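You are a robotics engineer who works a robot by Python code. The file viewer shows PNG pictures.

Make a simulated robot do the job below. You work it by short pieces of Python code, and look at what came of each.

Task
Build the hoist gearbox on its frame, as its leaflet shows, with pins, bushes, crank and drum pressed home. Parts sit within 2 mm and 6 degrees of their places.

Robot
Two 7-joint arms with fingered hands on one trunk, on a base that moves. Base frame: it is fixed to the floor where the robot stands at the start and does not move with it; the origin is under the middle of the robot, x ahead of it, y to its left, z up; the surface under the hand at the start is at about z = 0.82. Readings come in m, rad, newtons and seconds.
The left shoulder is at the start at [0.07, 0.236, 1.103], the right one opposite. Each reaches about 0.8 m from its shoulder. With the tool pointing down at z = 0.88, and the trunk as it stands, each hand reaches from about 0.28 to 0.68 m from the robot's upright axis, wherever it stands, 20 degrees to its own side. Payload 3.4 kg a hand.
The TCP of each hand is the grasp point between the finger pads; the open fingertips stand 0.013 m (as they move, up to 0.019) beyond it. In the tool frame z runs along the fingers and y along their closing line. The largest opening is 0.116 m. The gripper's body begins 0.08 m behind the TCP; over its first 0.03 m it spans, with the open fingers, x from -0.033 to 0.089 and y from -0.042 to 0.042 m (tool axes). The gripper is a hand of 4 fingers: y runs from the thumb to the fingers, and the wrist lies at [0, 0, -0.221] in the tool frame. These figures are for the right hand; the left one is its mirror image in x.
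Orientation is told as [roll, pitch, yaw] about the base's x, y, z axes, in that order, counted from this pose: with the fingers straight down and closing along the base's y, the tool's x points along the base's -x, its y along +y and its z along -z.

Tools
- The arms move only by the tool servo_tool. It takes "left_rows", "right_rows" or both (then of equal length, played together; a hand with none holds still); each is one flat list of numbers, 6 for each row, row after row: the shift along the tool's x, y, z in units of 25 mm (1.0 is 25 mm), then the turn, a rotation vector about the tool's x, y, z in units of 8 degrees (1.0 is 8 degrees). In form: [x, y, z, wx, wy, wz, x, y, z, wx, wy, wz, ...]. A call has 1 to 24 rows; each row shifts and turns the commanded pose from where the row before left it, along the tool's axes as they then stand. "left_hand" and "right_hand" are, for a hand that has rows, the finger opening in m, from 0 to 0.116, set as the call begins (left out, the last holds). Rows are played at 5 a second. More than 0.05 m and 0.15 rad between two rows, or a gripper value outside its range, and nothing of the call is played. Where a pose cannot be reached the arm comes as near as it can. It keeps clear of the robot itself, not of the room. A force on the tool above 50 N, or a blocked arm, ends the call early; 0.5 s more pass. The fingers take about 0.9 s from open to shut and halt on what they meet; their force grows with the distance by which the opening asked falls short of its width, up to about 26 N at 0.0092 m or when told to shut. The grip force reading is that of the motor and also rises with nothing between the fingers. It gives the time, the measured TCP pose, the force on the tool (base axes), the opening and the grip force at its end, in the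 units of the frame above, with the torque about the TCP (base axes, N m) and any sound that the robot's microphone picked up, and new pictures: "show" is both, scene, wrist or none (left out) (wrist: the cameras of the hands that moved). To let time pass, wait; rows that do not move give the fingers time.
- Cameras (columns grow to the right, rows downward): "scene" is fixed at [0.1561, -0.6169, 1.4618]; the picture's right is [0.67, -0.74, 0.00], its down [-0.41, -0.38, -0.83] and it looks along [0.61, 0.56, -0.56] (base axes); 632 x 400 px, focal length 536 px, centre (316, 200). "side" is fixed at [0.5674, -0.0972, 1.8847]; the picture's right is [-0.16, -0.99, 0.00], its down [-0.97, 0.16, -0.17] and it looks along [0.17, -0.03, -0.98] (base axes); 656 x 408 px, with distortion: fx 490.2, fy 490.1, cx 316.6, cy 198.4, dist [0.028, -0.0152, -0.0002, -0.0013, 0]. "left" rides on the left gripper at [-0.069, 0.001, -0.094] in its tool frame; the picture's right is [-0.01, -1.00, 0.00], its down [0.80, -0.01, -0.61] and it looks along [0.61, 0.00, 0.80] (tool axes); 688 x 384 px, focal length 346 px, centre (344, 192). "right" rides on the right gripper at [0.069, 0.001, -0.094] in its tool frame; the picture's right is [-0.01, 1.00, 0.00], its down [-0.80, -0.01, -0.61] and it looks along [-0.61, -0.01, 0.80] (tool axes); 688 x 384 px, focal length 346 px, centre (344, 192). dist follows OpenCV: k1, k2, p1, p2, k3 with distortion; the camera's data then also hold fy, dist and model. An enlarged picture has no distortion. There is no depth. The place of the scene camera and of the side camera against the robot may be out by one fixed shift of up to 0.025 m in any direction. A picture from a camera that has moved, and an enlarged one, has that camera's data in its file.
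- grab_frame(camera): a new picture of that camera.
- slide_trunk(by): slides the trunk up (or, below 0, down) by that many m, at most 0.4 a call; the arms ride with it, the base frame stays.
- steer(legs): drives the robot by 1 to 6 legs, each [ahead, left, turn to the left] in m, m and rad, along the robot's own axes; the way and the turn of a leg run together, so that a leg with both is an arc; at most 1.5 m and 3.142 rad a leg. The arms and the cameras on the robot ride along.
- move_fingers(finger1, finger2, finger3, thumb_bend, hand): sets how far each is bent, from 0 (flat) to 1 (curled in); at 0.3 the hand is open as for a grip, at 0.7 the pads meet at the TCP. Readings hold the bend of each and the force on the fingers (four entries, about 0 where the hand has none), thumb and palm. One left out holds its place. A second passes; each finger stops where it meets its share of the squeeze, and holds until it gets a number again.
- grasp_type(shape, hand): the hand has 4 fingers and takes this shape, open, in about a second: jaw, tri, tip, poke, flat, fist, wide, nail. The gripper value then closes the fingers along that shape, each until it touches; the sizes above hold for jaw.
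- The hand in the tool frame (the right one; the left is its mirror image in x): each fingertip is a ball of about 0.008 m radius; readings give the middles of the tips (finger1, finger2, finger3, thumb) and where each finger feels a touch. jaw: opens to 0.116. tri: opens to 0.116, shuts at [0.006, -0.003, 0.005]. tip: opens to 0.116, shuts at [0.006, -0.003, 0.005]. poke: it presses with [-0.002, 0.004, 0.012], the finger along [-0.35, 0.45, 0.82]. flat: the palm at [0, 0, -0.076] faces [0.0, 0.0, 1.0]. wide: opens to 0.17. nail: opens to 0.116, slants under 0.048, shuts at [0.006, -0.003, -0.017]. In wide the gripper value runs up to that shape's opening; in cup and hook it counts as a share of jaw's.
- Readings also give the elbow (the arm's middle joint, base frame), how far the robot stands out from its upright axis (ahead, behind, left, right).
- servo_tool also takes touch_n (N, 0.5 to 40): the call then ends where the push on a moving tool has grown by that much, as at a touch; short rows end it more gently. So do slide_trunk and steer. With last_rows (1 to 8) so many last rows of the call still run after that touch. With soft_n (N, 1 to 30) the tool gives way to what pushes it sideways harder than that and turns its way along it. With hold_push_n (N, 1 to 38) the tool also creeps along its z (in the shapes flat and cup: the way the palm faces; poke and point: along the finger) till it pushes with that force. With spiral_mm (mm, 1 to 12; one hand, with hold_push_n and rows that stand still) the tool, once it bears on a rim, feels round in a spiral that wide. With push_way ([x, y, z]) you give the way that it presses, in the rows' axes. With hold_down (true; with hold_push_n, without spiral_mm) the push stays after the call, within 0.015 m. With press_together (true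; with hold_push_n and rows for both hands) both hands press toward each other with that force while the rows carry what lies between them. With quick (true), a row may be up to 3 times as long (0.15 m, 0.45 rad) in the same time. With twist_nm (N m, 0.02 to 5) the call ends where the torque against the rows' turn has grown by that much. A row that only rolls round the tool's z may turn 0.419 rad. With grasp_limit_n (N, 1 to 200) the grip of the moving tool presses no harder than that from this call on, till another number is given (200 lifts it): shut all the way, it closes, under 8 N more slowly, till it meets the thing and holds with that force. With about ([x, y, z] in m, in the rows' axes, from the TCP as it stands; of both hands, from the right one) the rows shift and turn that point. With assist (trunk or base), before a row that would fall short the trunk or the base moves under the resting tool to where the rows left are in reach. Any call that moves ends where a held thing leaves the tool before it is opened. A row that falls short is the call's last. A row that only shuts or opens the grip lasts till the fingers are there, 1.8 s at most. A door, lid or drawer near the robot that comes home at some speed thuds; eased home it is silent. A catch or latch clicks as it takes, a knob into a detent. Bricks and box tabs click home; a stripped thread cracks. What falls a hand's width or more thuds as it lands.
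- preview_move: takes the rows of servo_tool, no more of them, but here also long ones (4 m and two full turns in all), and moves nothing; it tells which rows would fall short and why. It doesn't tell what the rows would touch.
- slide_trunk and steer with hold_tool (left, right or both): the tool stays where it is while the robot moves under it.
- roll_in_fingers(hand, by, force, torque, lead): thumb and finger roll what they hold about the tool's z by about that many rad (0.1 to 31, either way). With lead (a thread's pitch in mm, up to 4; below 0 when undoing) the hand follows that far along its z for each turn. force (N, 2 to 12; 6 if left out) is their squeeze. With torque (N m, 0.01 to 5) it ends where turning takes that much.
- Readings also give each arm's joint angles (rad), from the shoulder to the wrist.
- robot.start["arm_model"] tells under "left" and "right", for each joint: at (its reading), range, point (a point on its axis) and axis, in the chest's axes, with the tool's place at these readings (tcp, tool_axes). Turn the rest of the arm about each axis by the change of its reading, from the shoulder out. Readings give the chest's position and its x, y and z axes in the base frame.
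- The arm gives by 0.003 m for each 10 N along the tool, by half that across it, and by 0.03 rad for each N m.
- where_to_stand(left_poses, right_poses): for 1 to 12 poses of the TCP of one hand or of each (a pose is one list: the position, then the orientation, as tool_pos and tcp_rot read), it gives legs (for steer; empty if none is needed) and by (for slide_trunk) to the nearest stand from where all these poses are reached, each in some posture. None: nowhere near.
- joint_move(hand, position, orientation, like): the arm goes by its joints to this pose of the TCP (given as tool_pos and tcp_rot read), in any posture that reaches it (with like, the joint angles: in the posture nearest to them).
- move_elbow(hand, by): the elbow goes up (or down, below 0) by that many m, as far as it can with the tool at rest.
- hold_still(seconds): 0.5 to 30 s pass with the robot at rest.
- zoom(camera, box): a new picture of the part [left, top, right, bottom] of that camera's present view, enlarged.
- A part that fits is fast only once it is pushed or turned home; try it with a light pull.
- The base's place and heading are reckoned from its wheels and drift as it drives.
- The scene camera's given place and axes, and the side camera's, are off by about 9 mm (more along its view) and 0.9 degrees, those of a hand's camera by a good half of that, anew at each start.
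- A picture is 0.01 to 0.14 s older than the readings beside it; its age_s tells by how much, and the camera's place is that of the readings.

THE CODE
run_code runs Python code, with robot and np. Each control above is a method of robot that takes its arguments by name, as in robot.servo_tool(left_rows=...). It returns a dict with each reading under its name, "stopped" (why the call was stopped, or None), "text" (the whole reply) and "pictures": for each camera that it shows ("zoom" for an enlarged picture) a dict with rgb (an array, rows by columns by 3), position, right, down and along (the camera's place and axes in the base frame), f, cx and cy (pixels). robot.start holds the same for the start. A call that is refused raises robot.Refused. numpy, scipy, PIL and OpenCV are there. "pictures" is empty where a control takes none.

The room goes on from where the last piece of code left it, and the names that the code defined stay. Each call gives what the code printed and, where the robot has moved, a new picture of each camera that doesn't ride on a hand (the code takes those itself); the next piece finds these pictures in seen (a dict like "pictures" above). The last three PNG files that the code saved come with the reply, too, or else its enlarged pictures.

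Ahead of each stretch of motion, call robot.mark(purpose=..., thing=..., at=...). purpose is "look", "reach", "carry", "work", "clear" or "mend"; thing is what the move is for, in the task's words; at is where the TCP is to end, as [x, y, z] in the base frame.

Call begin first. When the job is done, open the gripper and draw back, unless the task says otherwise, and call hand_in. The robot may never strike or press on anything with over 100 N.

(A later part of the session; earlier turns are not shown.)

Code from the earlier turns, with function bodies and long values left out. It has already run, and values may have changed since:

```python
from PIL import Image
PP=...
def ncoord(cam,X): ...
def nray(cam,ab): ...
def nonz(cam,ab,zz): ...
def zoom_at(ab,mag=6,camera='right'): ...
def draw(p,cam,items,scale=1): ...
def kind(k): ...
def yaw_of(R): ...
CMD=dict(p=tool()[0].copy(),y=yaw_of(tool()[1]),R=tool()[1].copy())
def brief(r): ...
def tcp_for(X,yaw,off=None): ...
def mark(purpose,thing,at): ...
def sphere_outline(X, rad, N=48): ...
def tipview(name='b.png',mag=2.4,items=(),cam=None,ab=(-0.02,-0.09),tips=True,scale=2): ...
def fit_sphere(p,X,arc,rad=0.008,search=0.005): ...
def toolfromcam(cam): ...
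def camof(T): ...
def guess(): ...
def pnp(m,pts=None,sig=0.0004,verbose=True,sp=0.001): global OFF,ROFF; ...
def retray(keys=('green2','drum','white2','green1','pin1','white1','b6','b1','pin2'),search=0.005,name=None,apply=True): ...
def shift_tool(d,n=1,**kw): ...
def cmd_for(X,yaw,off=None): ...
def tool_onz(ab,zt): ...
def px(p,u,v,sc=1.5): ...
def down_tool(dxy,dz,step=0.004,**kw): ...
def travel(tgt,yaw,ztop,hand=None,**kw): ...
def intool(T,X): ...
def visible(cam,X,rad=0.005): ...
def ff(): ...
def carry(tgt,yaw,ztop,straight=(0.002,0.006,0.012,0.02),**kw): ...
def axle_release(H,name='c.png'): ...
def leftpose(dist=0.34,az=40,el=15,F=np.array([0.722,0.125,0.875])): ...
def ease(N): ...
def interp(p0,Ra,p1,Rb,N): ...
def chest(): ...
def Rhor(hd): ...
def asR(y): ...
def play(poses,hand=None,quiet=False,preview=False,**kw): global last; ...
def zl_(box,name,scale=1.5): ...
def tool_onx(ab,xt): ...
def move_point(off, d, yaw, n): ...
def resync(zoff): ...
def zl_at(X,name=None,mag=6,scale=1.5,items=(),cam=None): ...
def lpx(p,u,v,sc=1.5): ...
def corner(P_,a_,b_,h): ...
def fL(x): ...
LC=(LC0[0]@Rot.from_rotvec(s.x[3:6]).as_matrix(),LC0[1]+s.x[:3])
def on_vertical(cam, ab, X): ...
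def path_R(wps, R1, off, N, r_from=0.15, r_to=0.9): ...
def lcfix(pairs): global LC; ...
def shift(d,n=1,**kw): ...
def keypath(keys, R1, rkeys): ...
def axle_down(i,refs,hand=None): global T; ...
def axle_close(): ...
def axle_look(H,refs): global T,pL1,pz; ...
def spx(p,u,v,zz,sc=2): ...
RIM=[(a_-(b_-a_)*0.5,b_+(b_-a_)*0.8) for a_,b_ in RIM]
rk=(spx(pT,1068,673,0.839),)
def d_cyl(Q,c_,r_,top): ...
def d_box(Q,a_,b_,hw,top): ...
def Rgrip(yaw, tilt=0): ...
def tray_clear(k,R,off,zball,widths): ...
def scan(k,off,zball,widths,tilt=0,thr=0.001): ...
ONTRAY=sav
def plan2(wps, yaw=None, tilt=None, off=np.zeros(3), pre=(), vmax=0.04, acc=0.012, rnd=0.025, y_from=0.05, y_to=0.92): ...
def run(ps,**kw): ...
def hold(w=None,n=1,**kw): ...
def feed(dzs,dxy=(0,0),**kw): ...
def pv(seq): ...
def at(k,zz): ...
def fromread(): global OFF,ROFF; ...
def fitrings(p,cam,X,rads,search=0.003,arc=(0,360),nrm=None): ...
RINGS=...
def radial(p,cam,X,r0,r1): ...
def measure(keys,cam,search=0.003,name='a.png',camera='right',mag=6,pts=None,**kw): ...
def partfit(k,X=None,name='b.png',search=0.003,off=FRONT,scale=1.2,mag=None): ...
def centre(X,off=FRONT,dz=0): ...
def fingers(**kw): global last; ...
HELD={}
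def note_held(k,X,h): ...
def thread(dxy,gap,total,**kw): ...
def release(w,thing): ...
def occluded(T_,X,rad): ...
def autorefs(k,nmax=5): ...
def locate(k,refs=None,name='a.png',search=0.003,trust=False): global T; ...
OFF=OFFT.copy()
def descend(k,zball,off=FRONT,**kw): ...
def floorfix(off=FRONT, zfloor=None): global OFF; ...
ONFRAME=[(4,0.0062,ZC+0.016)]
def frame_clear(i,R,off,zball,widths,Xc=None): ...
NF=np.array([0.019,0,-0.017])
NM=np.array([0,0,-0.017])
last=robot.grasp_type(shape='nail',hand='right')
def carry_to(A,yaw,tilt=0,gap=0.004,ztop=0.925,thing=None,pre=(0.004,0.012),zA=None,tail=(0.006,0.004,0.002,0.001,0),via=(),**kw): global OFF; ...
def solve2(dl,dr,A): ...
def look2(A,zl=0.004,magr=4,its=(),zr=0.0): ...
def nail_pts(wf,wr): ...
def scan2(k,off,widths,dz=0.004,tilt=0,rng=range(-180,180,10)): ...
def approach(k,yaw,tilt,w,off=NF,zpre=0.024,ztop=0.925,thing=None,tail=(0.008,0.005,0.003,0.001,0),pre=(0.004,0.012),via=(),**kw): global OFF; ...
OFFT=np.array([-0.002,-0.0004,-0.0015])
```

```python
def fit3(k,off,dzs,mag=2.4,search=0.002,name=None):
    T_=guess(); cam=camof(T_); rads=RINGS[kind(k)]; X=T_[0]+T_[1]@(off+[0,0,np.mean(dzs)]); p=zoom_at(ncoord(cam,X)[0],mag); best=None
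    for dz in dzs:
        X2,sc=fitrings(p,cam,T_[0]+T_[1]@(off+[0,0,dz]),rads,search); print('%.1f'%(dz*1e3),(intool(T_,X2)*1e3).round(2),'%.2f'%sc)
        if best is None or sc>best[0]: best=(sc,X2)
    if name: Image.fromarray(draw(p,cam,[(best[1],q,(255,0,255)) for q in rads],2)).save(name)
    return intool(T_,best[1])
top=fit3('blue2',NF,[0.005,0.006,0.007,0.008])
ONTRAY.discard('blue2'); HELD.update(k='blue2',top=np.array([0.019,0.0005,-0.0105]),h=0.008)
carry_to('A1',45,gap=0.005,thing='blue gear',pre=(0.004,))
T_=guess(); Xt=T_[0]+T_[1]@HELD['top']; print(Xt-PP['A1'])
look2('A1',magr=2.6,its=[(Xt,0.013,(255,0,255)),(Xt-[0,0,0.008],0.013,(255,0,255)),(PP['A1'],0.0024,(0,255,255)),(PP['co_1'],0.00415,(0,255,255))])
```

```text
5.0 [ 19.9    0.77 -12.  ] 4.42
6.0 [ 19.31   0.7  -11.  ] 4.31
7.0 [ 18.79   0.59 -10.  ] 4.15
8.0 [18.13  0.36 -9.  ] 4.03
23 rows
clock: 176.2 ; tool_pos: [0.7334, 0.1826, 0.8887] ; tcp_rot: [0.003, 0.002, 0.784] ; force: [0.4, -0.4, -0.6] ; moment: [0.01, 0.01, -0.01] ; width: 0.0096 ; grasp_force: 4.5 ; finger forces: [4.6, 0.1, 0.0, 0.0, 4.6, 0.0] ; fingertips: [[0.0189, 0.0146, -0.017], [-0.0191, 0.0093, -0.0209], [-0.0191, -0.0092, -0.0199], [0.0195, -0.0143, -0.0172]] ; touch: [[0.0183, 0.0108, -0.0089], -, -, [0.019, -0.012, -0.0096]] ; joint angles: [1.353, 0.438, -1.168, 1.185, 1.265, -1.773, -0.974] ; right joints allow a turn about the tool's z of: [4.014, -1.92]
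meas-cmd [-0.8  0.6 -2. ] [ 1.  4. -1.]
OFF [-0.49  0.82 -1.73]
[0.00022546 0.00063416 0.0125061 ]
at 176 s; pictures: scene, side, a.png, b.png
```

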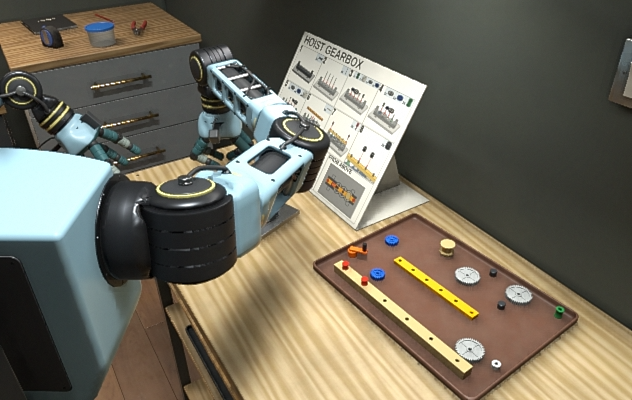

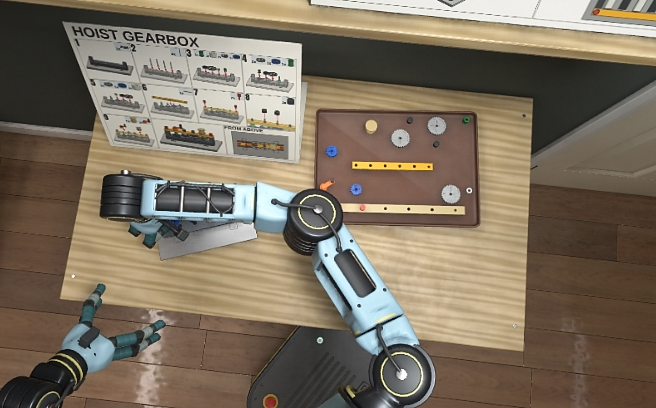

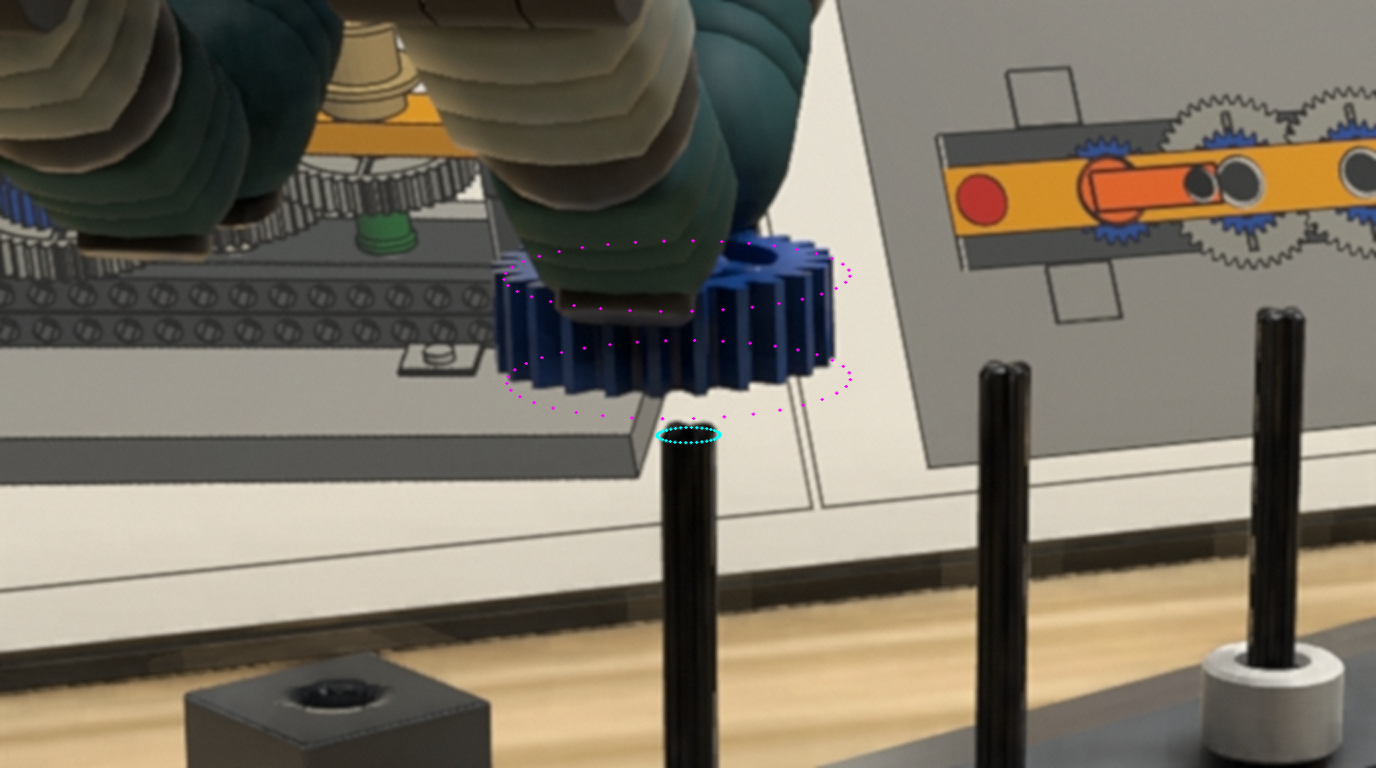

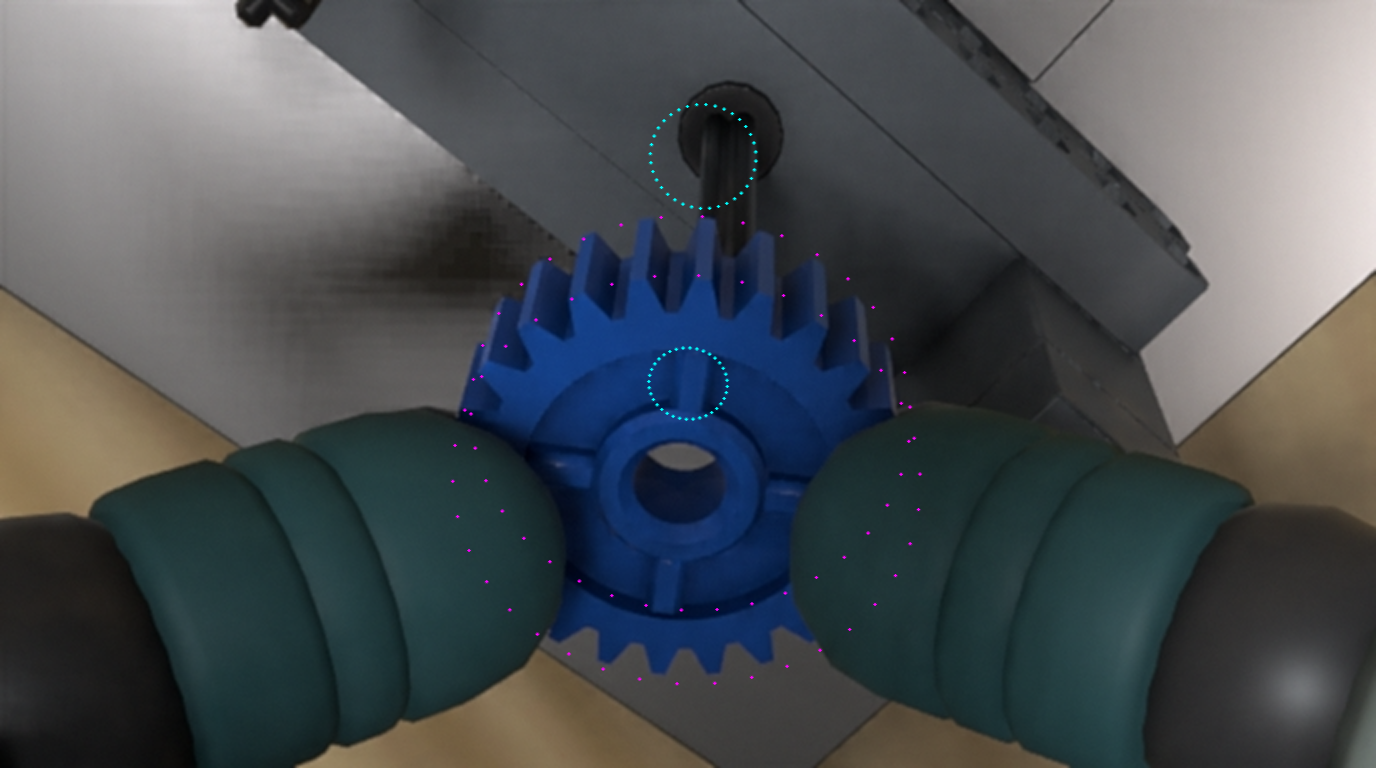

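```python
def lat_right(uv_axle,uv_part,zpart,A):
    # sideways offset (mm, along image right) that brings the part over the axle, from look2.r
    T_=guess(); cam=camof(T_); o,d=nray(cam,px(look2.r,*uv_axle,2)); side=np.array([-d[1],d[0]])/np.linalg.norm(d[:2])
    if side@CMD['R'][:2,1]<0: side=-side
    X=nonz(cam,px(look2.r,*uv_part,2),zpart); return side,-(X-o)[:2]@side*1e3
def lat_left(uv_axle,uv_part,A):
    za,sa=on_vertical(LC,lpx(look2.l,*uv_axle,2),PP[A]); zp,sp_=on_vertical(LC,lpx(look2.l,*uv_part,2),PP[A])
    v=(PP[A]-LC[1])[:2]; v/=np.linalg.norm(v); print('left: axle z %.4f side %.2f ; part z %.4f side %.2f ; gap %.2f'%(za,sa*1e3,zp,sp_*1e3,(zp-za)*1e3))
    return np.array([v[1],-v[0]]),(sa-sp_)*1e3
def both(l,r):
    print('want left %.2f right %.2f'%(l[1],r[1])); d=np.linalg.solve(np.array([l[0],r[0]]),np.array([l[1],r[1]])*1e-3); print('dxy',(d*1e3).round(2)); return d
l=lat_left((689,432),(665,362),'A1')
for uv in ((730.5,134),(727.5,215)):
    r=lat_right(uv,(680.5,483),0.9,'A1'); d=both(l,r)
cam=camof(guess()); print('collar rel gear',((nonz(cam,px(look2.r,730.5,134,2),0.8477)-nonz(cam,px(look2.r,680.5,483,2),0.9))*1e3).round(2))
```

```text
left: axle z 0.8872 side 0.07 ; part z 0.8927 side -1.67 ; gap 5.49
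want left 1.74 right 2.14
dxy [-3.15  0.06]
want left 1.74 right 2.11
dxy [-3.12  0.05]
collar rel gear [ -2.51   0.63 -52.3 ]
at 176 s; pictures: none, as the robot has not moved
```

```python
feed([0.002,0.0012,0],dxy=d,quiet=True)
look2('A1',magr=2.6)
```

```text
meas-cmd [-1.  -0.2 -0.5] [-1.  2. -1.]
at 177 s; pictures: scene, side, a.png, b.png
```

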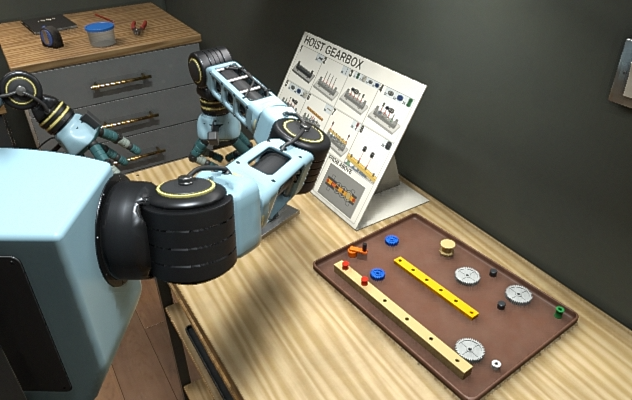

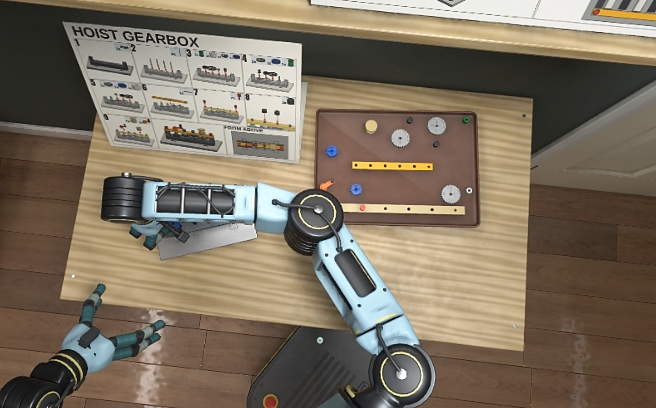

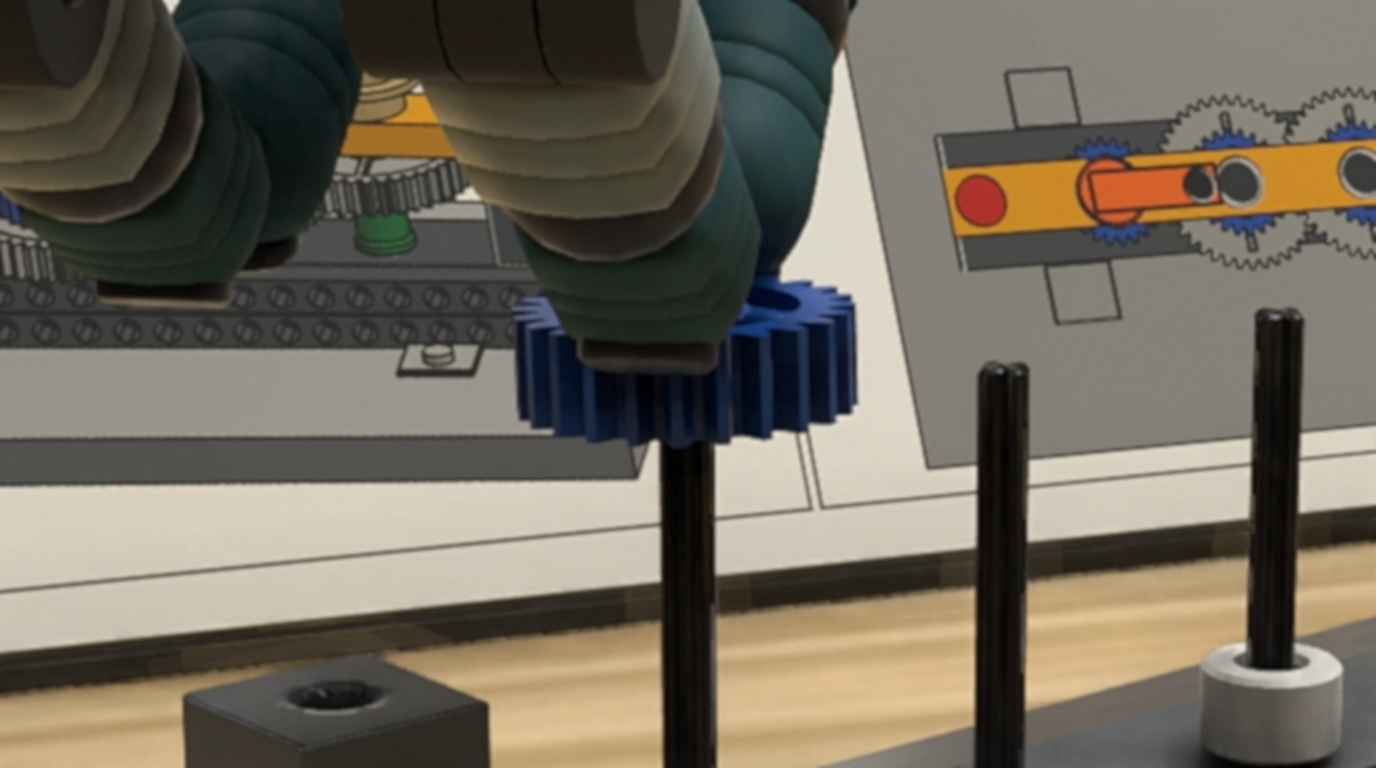

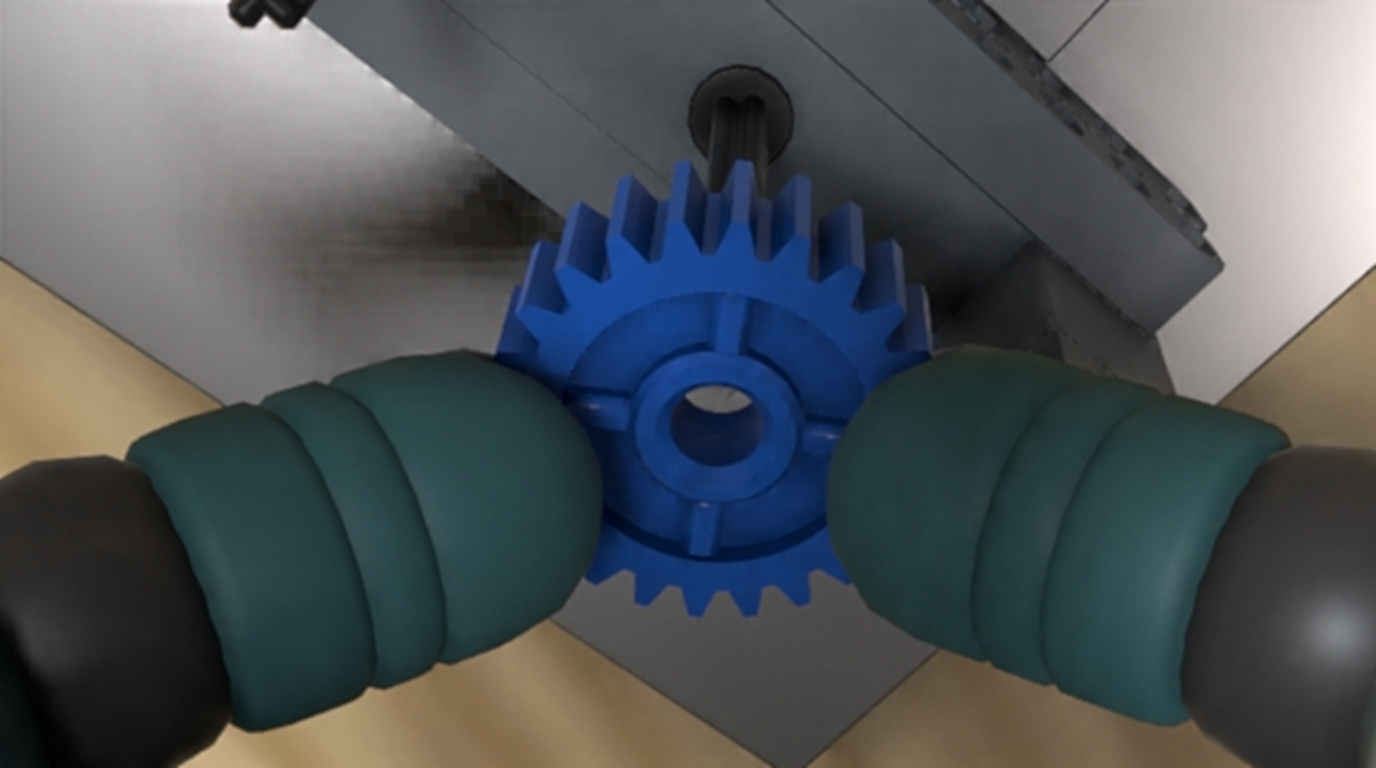

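```python
l=lat_left((688,432),(686.5,410),'A1'); r=lat_right((741,117),(717,426),0.897,'A1'); d=both(l,r)
if np.linalg.norm(d)<0.0009:
    feed([0.0008]*6+[0.002,0.003,0.003,0.002,0.001],dxy=d,touch_n=3)
    look2('A1',zl=-0.008,magr=2.6)
```

```text
left: axle z 0.8872 side -0.01 ; part z 0.8889 side -0.10 ; gap 1.73
want left 0.09 right 0.25
dxy [-0.28  0.09]
clock: 179.5 ; tool_pos: [0.7307, 0.1818, 0.8702] ; tcp_rot: [0.003, 0.002, 0.784] ; force: [0.0, 0.0, -0.3] ; moment: [0.02, 0.03, 0.01] ; width: 0.0096 ; grasp_force: 5.0 ; finger forces: [4.6, 0.0, 0.1, 0.1, 4.6, 0.1] ; fingertips: [[0.0189, 0.0146, -0.017], [-0.0191, 0.0093, -0.0209], [-0.0191, -0.0092, -0.0199], [0.0195, -0.0143, -0.0172]] ; touch: [[0.0182, 0.0114, -0.0089], -, -, [0.0188, -0.0115, -0.0092]] ; joint angles: [1.328, 0.449, -1.203, 1.201, 1.271, -1.726, -0.96] ; right joints allow a turn about the tool's z of: [4.189, -1.92]
meas-cmd [-0.1 -0.3 -1.5] [ 1.  4. -1.]
at 179 s; pictures: scene, side, a.png, b.png
```

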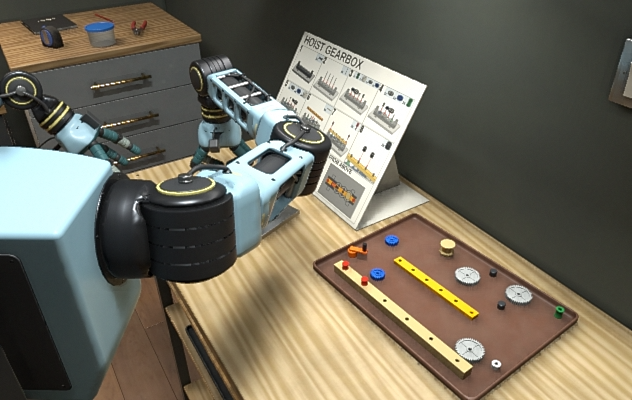

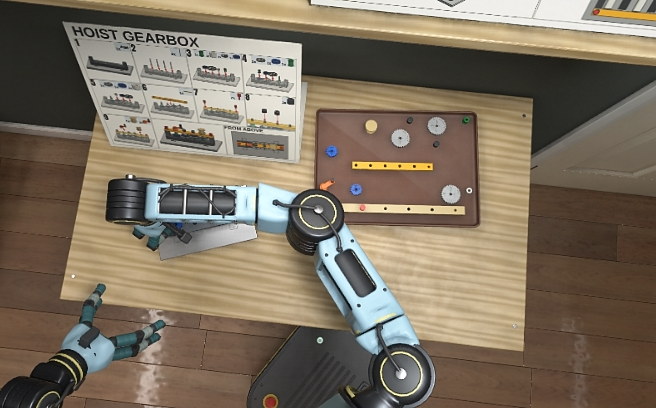

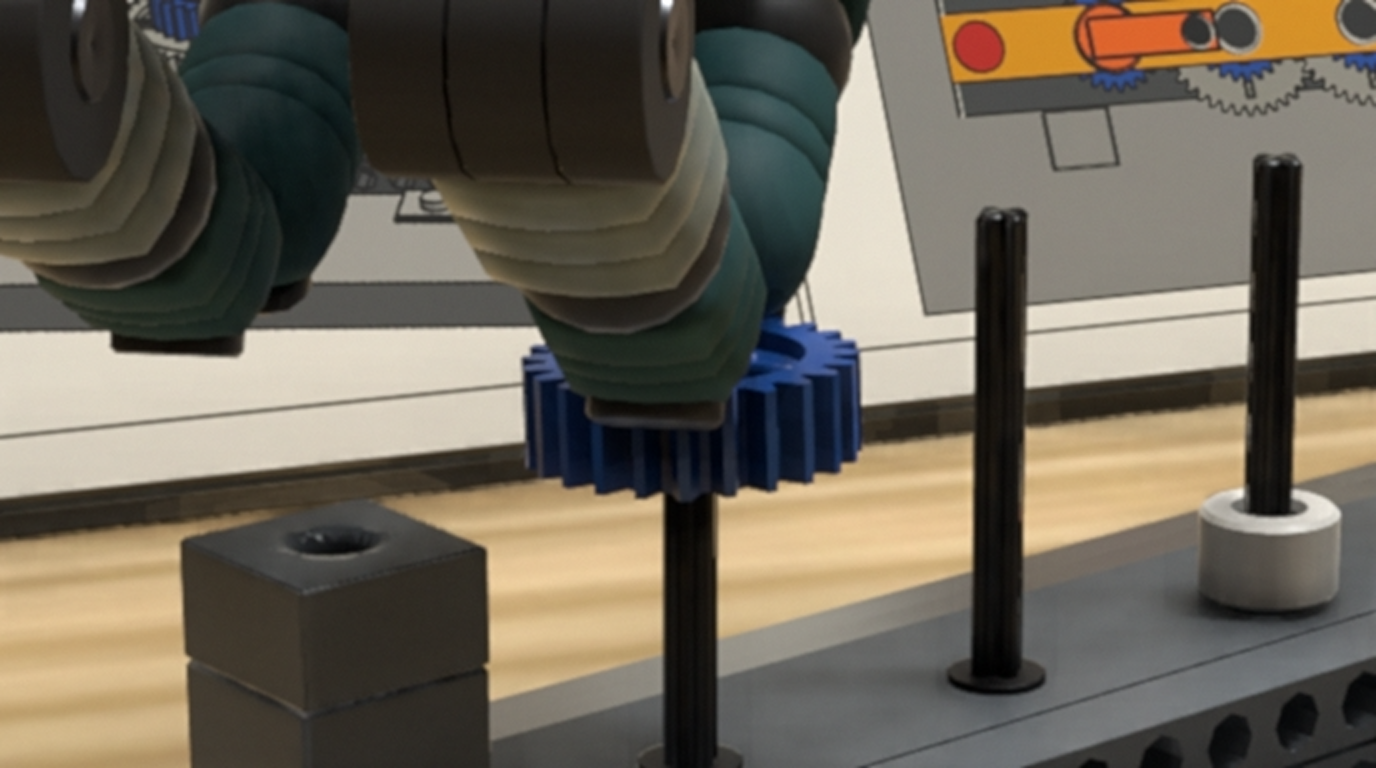

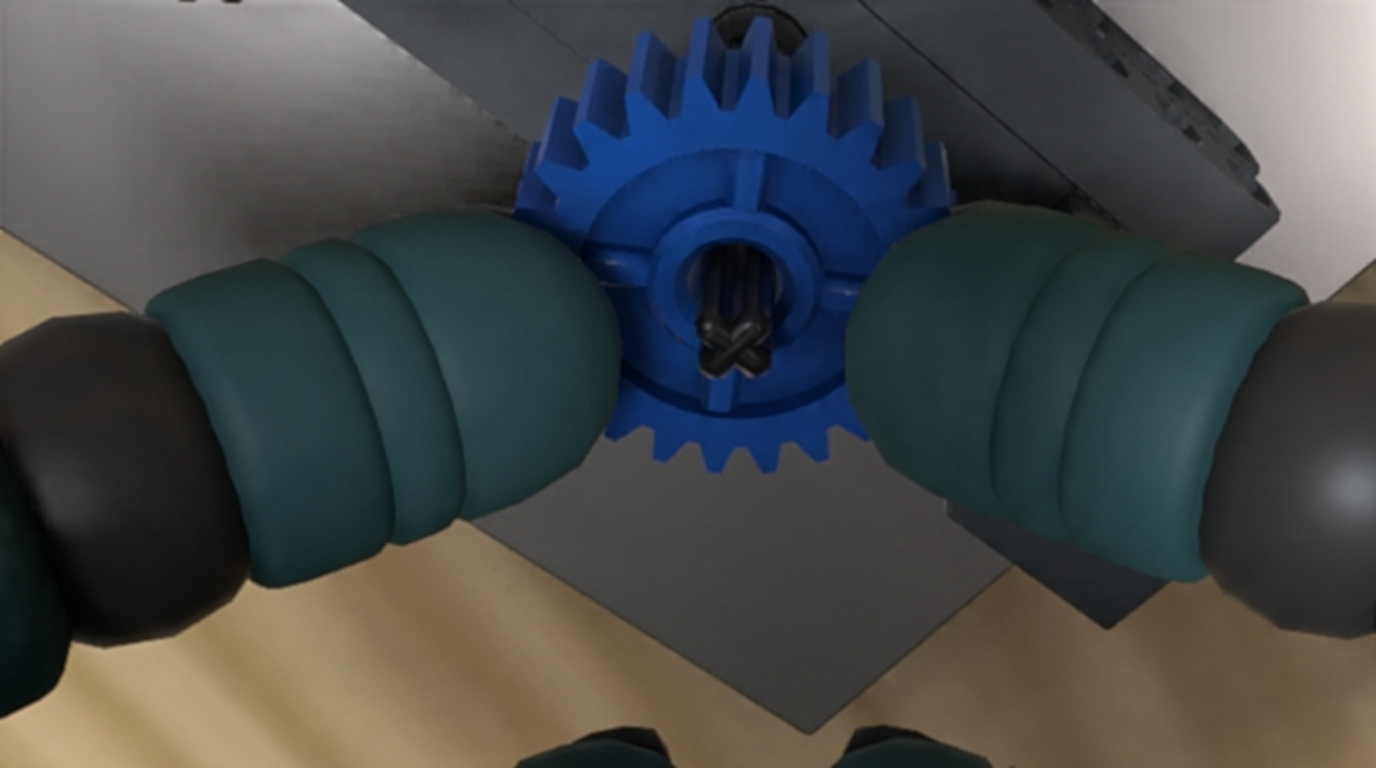

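```python
mark('clear','blue gear',CMD['p']+[0,0,0.03]); hold(0.031,n=1,grasp_limit_n=10,quiet=True)
ONFRAME.append((1,0.013,0.8557))
approach('big1',50,0,None,NM,thing='big gear',zpre=0.026)
zl_at(at('A2',0.862),'c.png',4,2)
locate('big1'); X2=partfit('big1',off=NM,scale=2)
```

```text
meas-cmd [-0.2 -0.3 -1.7] [ 1.  4. -1.]
25 rows
meas-cmd [-2.  -1.  -1.7] [-1.  5. -9.]
OFF [-1.76 -0.44 -1.66] [1.004, 1.813, -1.276, 1.529, 1.717, -1.323, -2.014]
big1 [1.53 1.61] sc 4.7 | b4 [0.9  1.24] sc 6.3 | drum [1.67 2.22] sc 6.3 | 
pnp corr [-0.82 -0.72 -0.7  -0.11  0.21 -0.23] OFF [-2.68 -1.33 -2.38] res [ 0.5  0.  -0.6 -0.7]
['b4', 'drum'] big1 moved [0.28 0.37 0.  ]
part top rel. pinch (to cam, y, down) [-1.48  0.16 25.12] sc 4.8
at 187 s; pictures: scene, side, c.png, a.png, b.png
```

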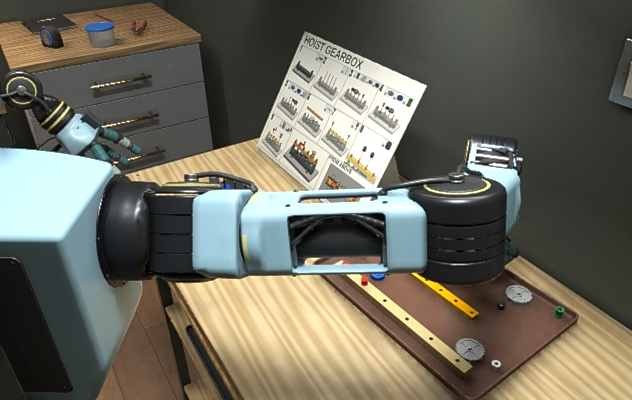

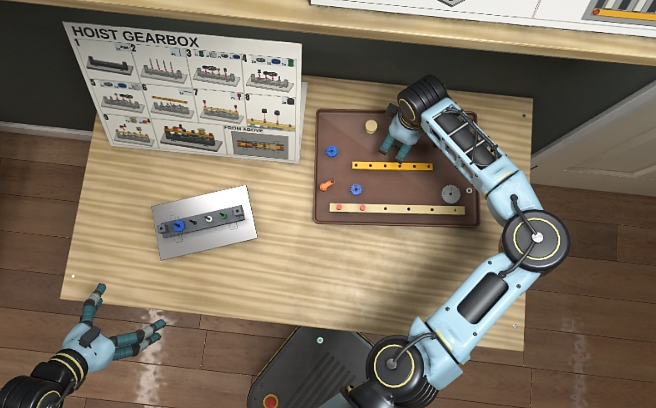

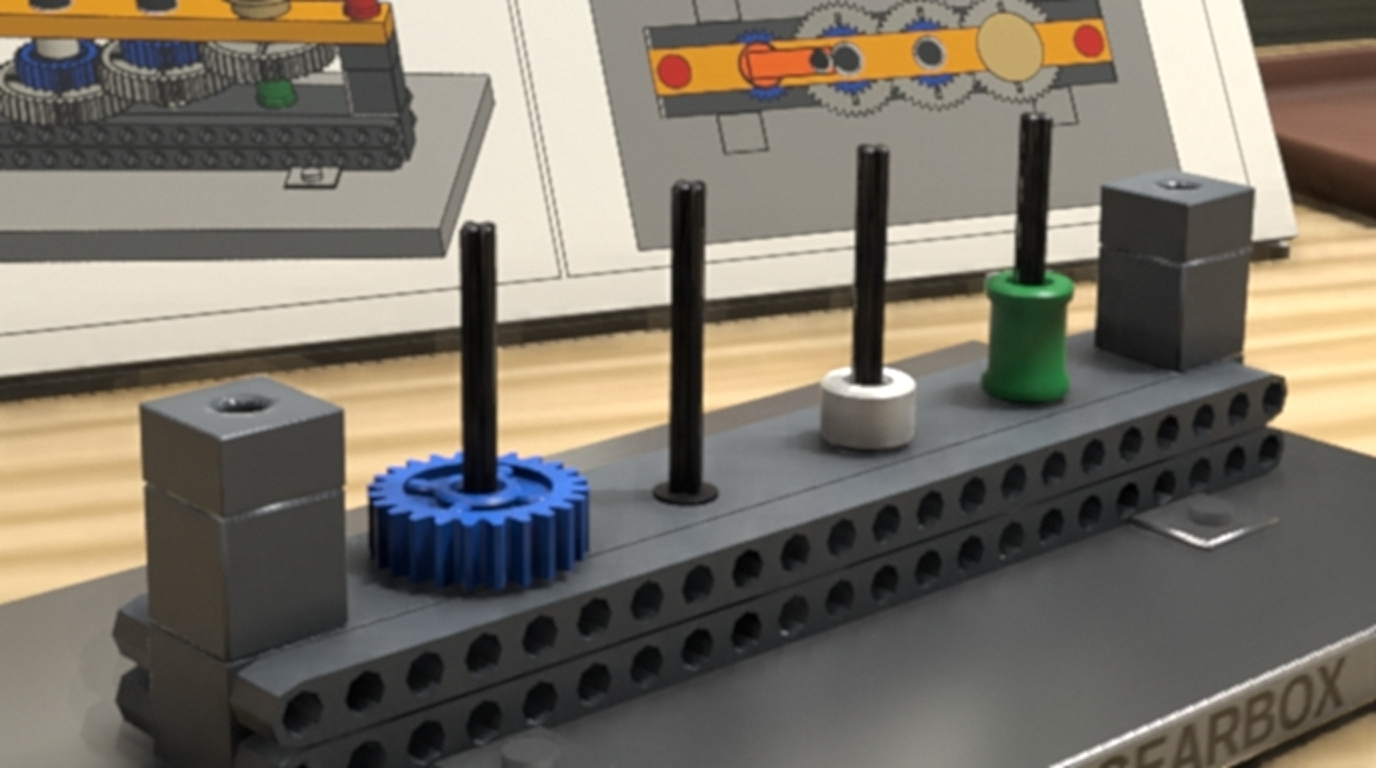

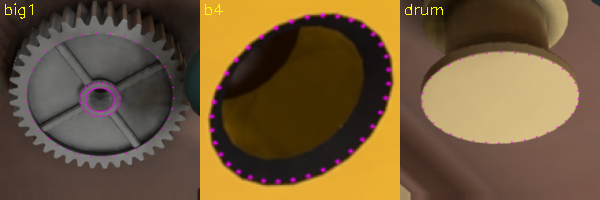

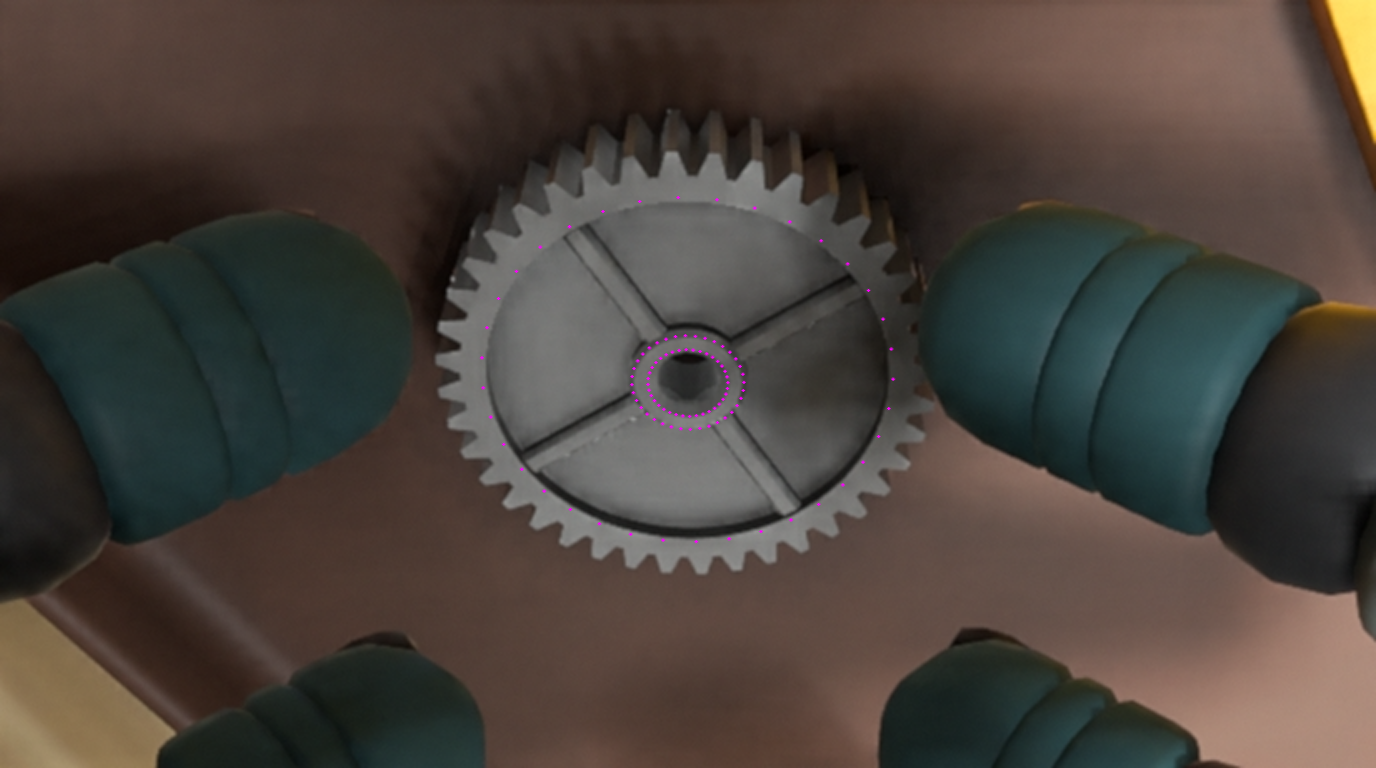

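```python
RINGS['big']=(0.00335,0.0046,0.0169)
descend('big1',PP['big1'][2]+0.0042,NM)
X2=partfit('big1',off=NM,mag=1.8,scale=2)
```

```text
move [  0.86   1.28 -20.92]
clock: 188.6 ; tool_pos: [0.8316, -0.3324, 0.8181] ; tcp_rot: [0.003, 0.004, 0.864] ; force: [-0.3, -0.1, -0.5] ; moment: [-0.01, -0.01, -0.03] ; width: 0.031 ; grasp_force: 0.1 ; finger forces: [0.0, 0.1, 0.0, 0.1, 0.0, 0.0] ; fingertips: [[0.0188, 0.0235, -0.0166], [-0.019, 0.0222, -0.0187], [-0.0191, -0.0223, -0.0185], [0.0195, -0.0238, -0.0166]] ; joint angles: [0.981, 1.789, -1.311, 1.513, 1.717, -1.265, -2.012] ; right joints allow a turn about the tool's z of: [4.887, -0.873]
meas-cmd [-2.3 -0.6 -2.5] [-1.  5. -9.]
part top rel. pinch (to cam, y, down) [ 1.33 -0.4   4.2 ] sc 5.2
at 189 s; pictures: scene, side, b.png
```

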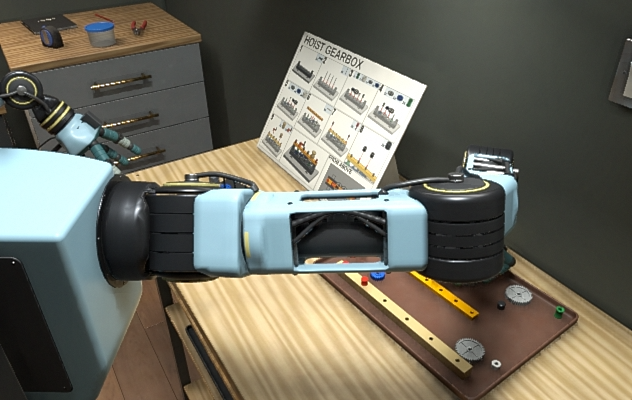

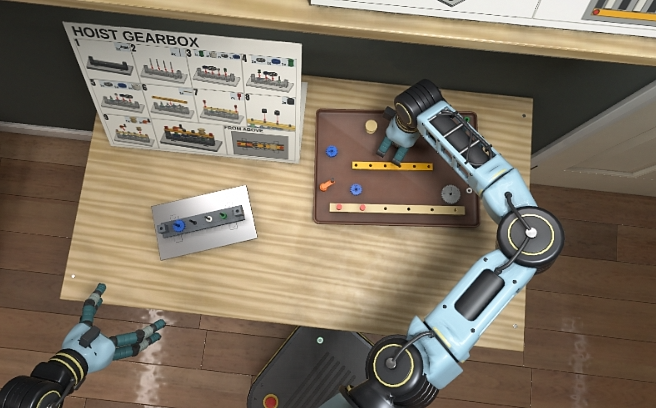

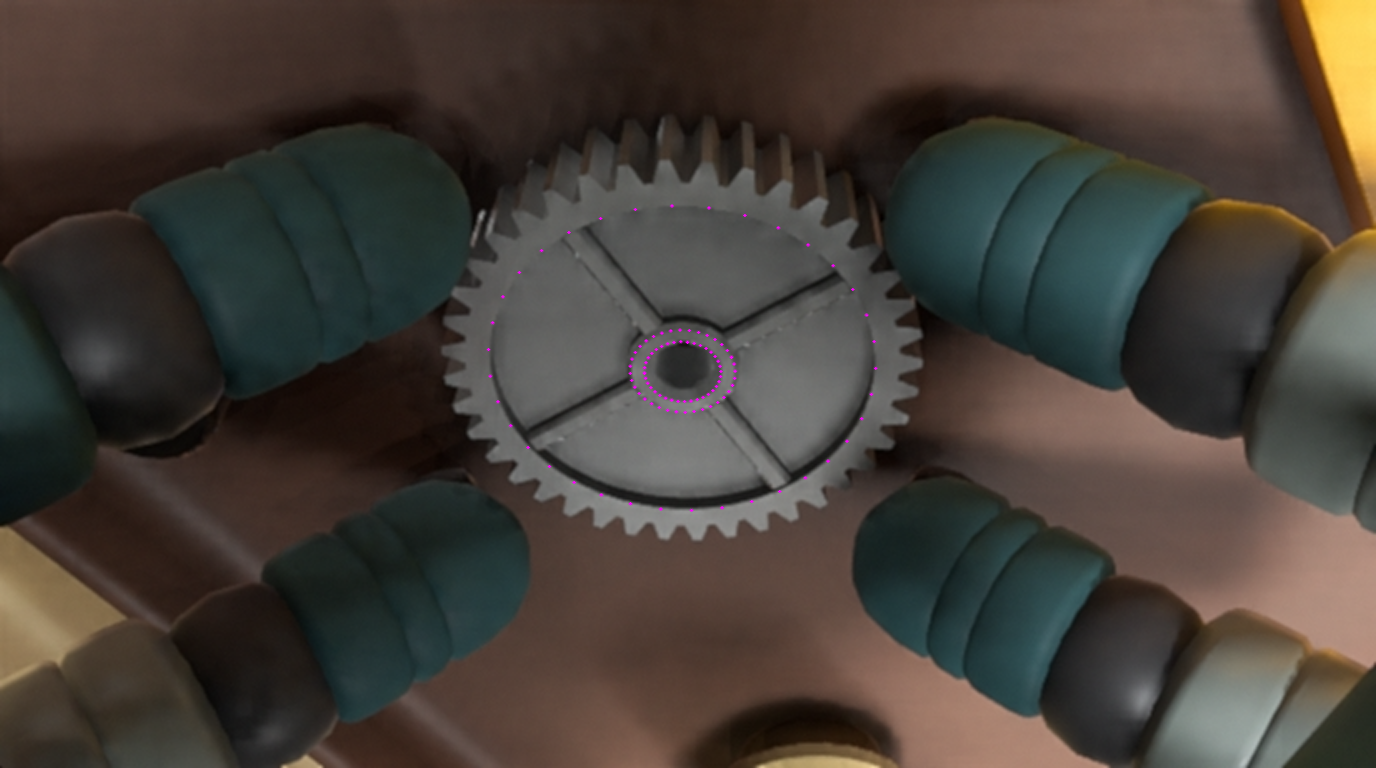

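```python
feed([0.0006,0,0,0],dxy=CMD['R'][:2,0]*0.0007,hand=0.010,grasp_limit_n=13)
mark('carry','big gear',[0.7213,0.1371,0.85])
feed([-0.002,-0.004,-0.006,-0.004])
top=fit3('big1',NM,[0.003,0.004,0.005,0.006,0.007],mag=1.8,name='b.png')
```

```text
clock: 190.3 ; tool_pos: [0.8304, -0.3335, 0.8183] ; tcp_rot: [0.003, 0.004, 0.864] ; force: [-0.2, 1.4, 1.6] ; mean force: [0.46, 0.29, 1.07] ; moment: [0.01, -0.01, -0.02] ; width: 0.0168 ; grasp_force: 9.1 ; finger forces: [8.9, 8.7, 9.9, 0.0, 9.0, 0.0] ; fingertips: [[0.0188, 0.0152, -0.0178], [-0.019, 0.0152, -0.0184], [-0.0187, -0.0165, -0.0181], [0.019, -0.017, -0.0181]] ; touch: [[0.0141, 0.0133, -0.0089], [-0.0135, 0.0124, -0.0089], [-0.0145, -0.0141, -0.0084], [0.0138, -0.0141, -0.009]] ; joint angles: [0.981, 1.792, -1.312, 1.518, 1.719, -1.262, -2.012] ; right joints allow a turn about the tool's z of: [4.887, -0.873]
meas-cmd [-3.1 -1.2 -1.7] [-1.  5. -9.]
clock: 191.6 ; tool_pos: [0.8314, -0.333, 0.8342] ; tcp_rot: [0.003, 0.004, 0.864] ; force: [-0.4, 0.5, 0.3] ; moment: [-0.01, 0.04, -0.02] ; width: 0.0168 ; grasp_force: 9.3 ; finger forces: [9.3, 8.9, 9.9, 0.0, 9.1, 0.0] ; fingertips: [[0.0188, 0.0152, -0.0178], [-0.0184, 0.0152, -0.0168], [-0.0187, -0.0165, -0.0181], [0.019, -0.017, -0.0181]] ; touch: [[0.0144, 0.0124, -0.0098], [-0.0138, 0.0125, -0.009], [-0.014, -0.0131, -0.009], [0.0141, -0.0143, -0.0088]] ; joint angles: [0.991, 1.808, -1.281, 1.527, 1.717, -1.306, -2.012] ; right joints allow a turn about the tool's z of: [4.887, -0.873]
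meas-cmd [-2.1 -0.7 -1.8] [-1.  5. -9.]
3.0 [  2.66   0.1  -13.99] 4.31
4.0 [  0.1   -0.27 -13.  ] 4.53
5.0 [ -0.75  -0.36 -12.  ] 4.51
6.0 [ -1.58  -0.38 -11.01] 4.42
7.0 [ -2.38  -0.32 -10.01] 4.34
at 192 s; pictures: scene, side, b.png
```

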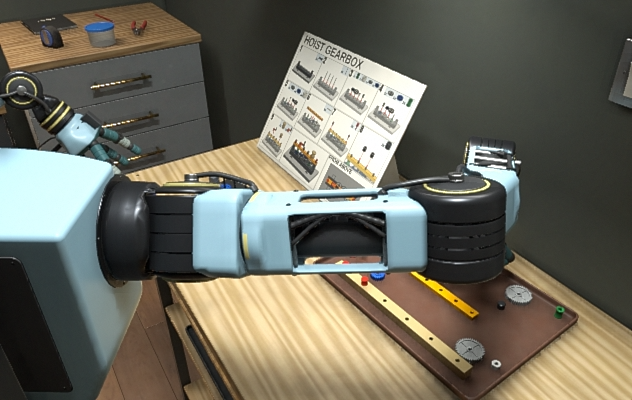

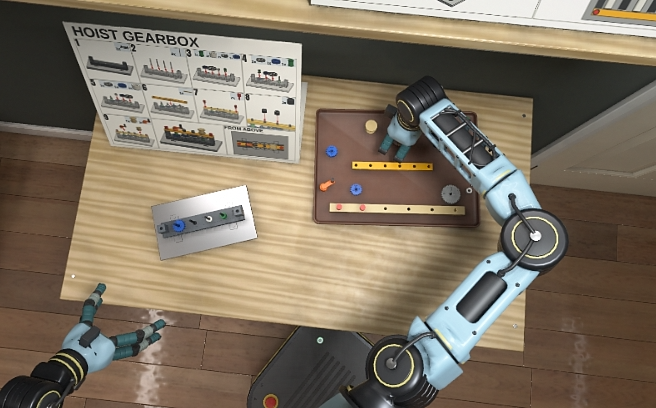

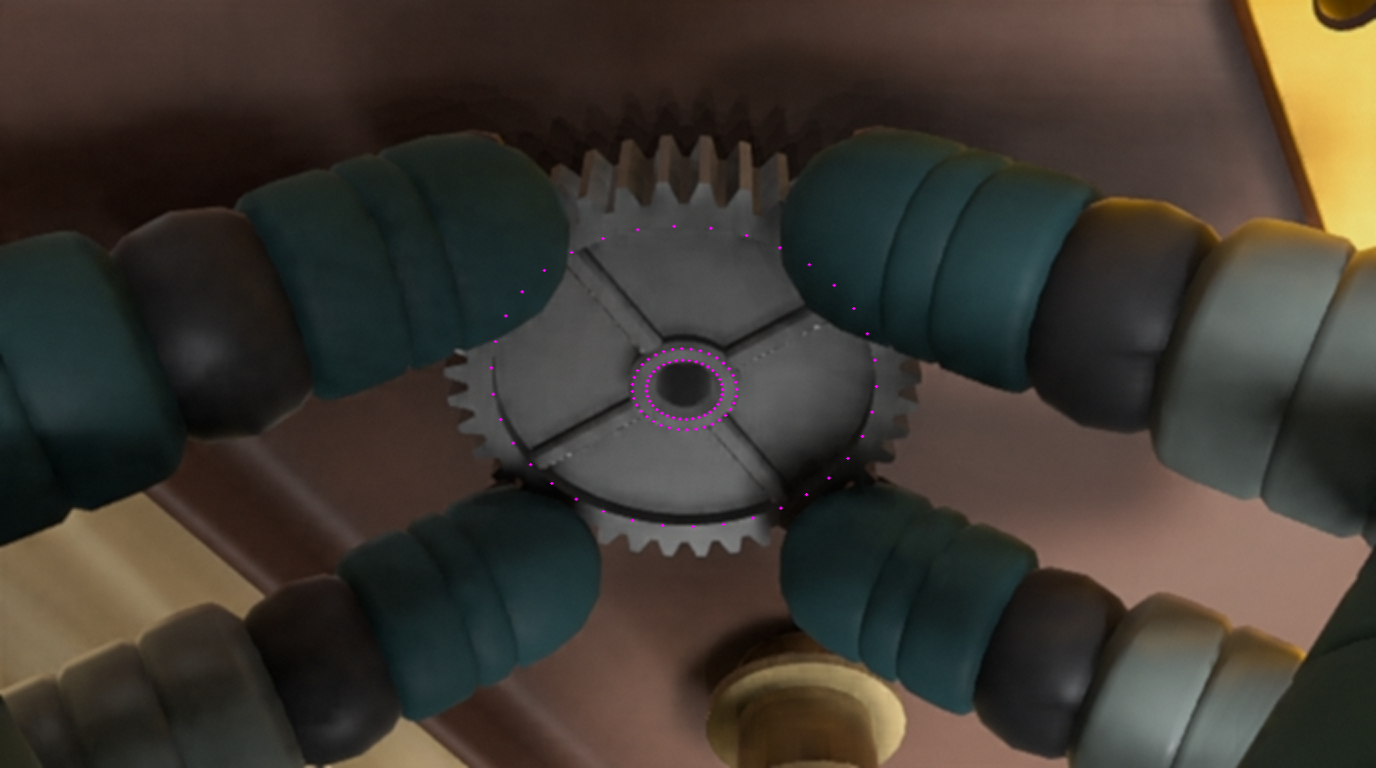

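```python
ONTRAY.discard('big1'); HELD.update(k='big1',top=np.array([0.0,-0.0003,-0.0128]),h=0.008)
print(RIM, rk)
def scan2(k,off,widths,dz=0.004,tilt=0,rng=range(-180,180,10),th=0.002):
    out=[(y,)+tray_clear(k,Rgrip(y,tilt),off,PP[k][2]+dz,widths) for y in rng]
    print(k,' '.join('%d:%.1f(%s)'%(y,c*1e3,j) for y,c,j in out if c>th))
scan2('green2',NF,[(0.010,0.010),(0.002,-0.005)],dz=0.005,th=0.0005)
S=set(ONTRAY); ONTRAY.discard('green2')
print('4 finger')
for k in ('big2','big3'): scan2(k,NM,[(0.027,0.027),(0.017,0.017)],rng=range(-90,90,5),th=-0.002,dz=0.0045)
print('pair')
for k in ('big2','big3'): scan2(k,NF,[(0.038,0.038),(0.030,0.022)],th=-0.001,dz=0.0045)
ONTRAY.discard('white2'); scan2('big3',NM,[(0.027,0.027),(0.017,0.017)],rng=range(-90,90,5),th=-0.002,dz=0.0045); scan2('big3',NF,[(0.038,0.038),(0.030,0.022)],th=-0.001,dz=0.0045)
scan2('blue1',NF,[(0.022,0.022),(0.013,0.002)],th=-0.003,dz=0.0045)
ONTRAY|=S
```

```text
[(array([ 0.95896562, -0.01391995,  0.833     ]), array([ 0.80830816, -0.75707378,  0.833     ])), (array([ 0.95937971, -0.53116611,  0.833     ]), array([ 0.43680695, -0.42553561,  0.833     ])), (array([ 0.98771474, -0.17429288,  0.833     ]), array([ 0.65854504, -0.10801007,  0.833     ])), (array([ 0.67516298, -0.12680804,  0.833     ]), array([ 0.57487351, -0.61809047,  0.833     ]))] (array([ 0.64675901, -0.43523276,  0.839     ]),)
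green2 -120:0.9(rim0) -110:0.8(rim0) -100:0.7(rim0) -20:0.7(rim1) -10:2.4(rim1) 0:2.6(rim1) 10:2.9(rim1) 20:0.5(rim0) 80:0.8(rim0) 90:0.8(rim0) 100:0.9(rim0) 110:1.2(rim0) 120:1.7(rim0) 130:2.6(rim0) 140:3.4(rim1) 150:2.8(rim1) 160:2.5(rim1) 170:1.9(rim1)
4 finger
big2 -15:-0.9(rim0) -10:-0.2(rim0) -5:-1.9(rim0)
big3 -15:-1.4(rack) -10:-0.6(rack)
pair
big2 160:0.6(bushA) 170:2.2(bushA)
big3 -30:3.7(rim1) -20:4.8(white2) -10:1.9(white2) 0:0.6(white2) 10:1.4(white2) 20:0.9(rack)
big3 -15:-1.4(rack) -10:-0.6(rack)
big3 -40:0.9(rim1) -30:3.7(rim1) -20:5.8(rim1) -10:8.1(rim1) 0:8.4(rim1) 10:5.7(rack) 20:0.9(rack)
blue1 -60:-0.7(beam) -50:-2.5(beam) -10:-0.3(knob) 50:-1.6(pin1) 60:-0.8(rack)
at 192 s; pictures: none, as the robot has not moved
```

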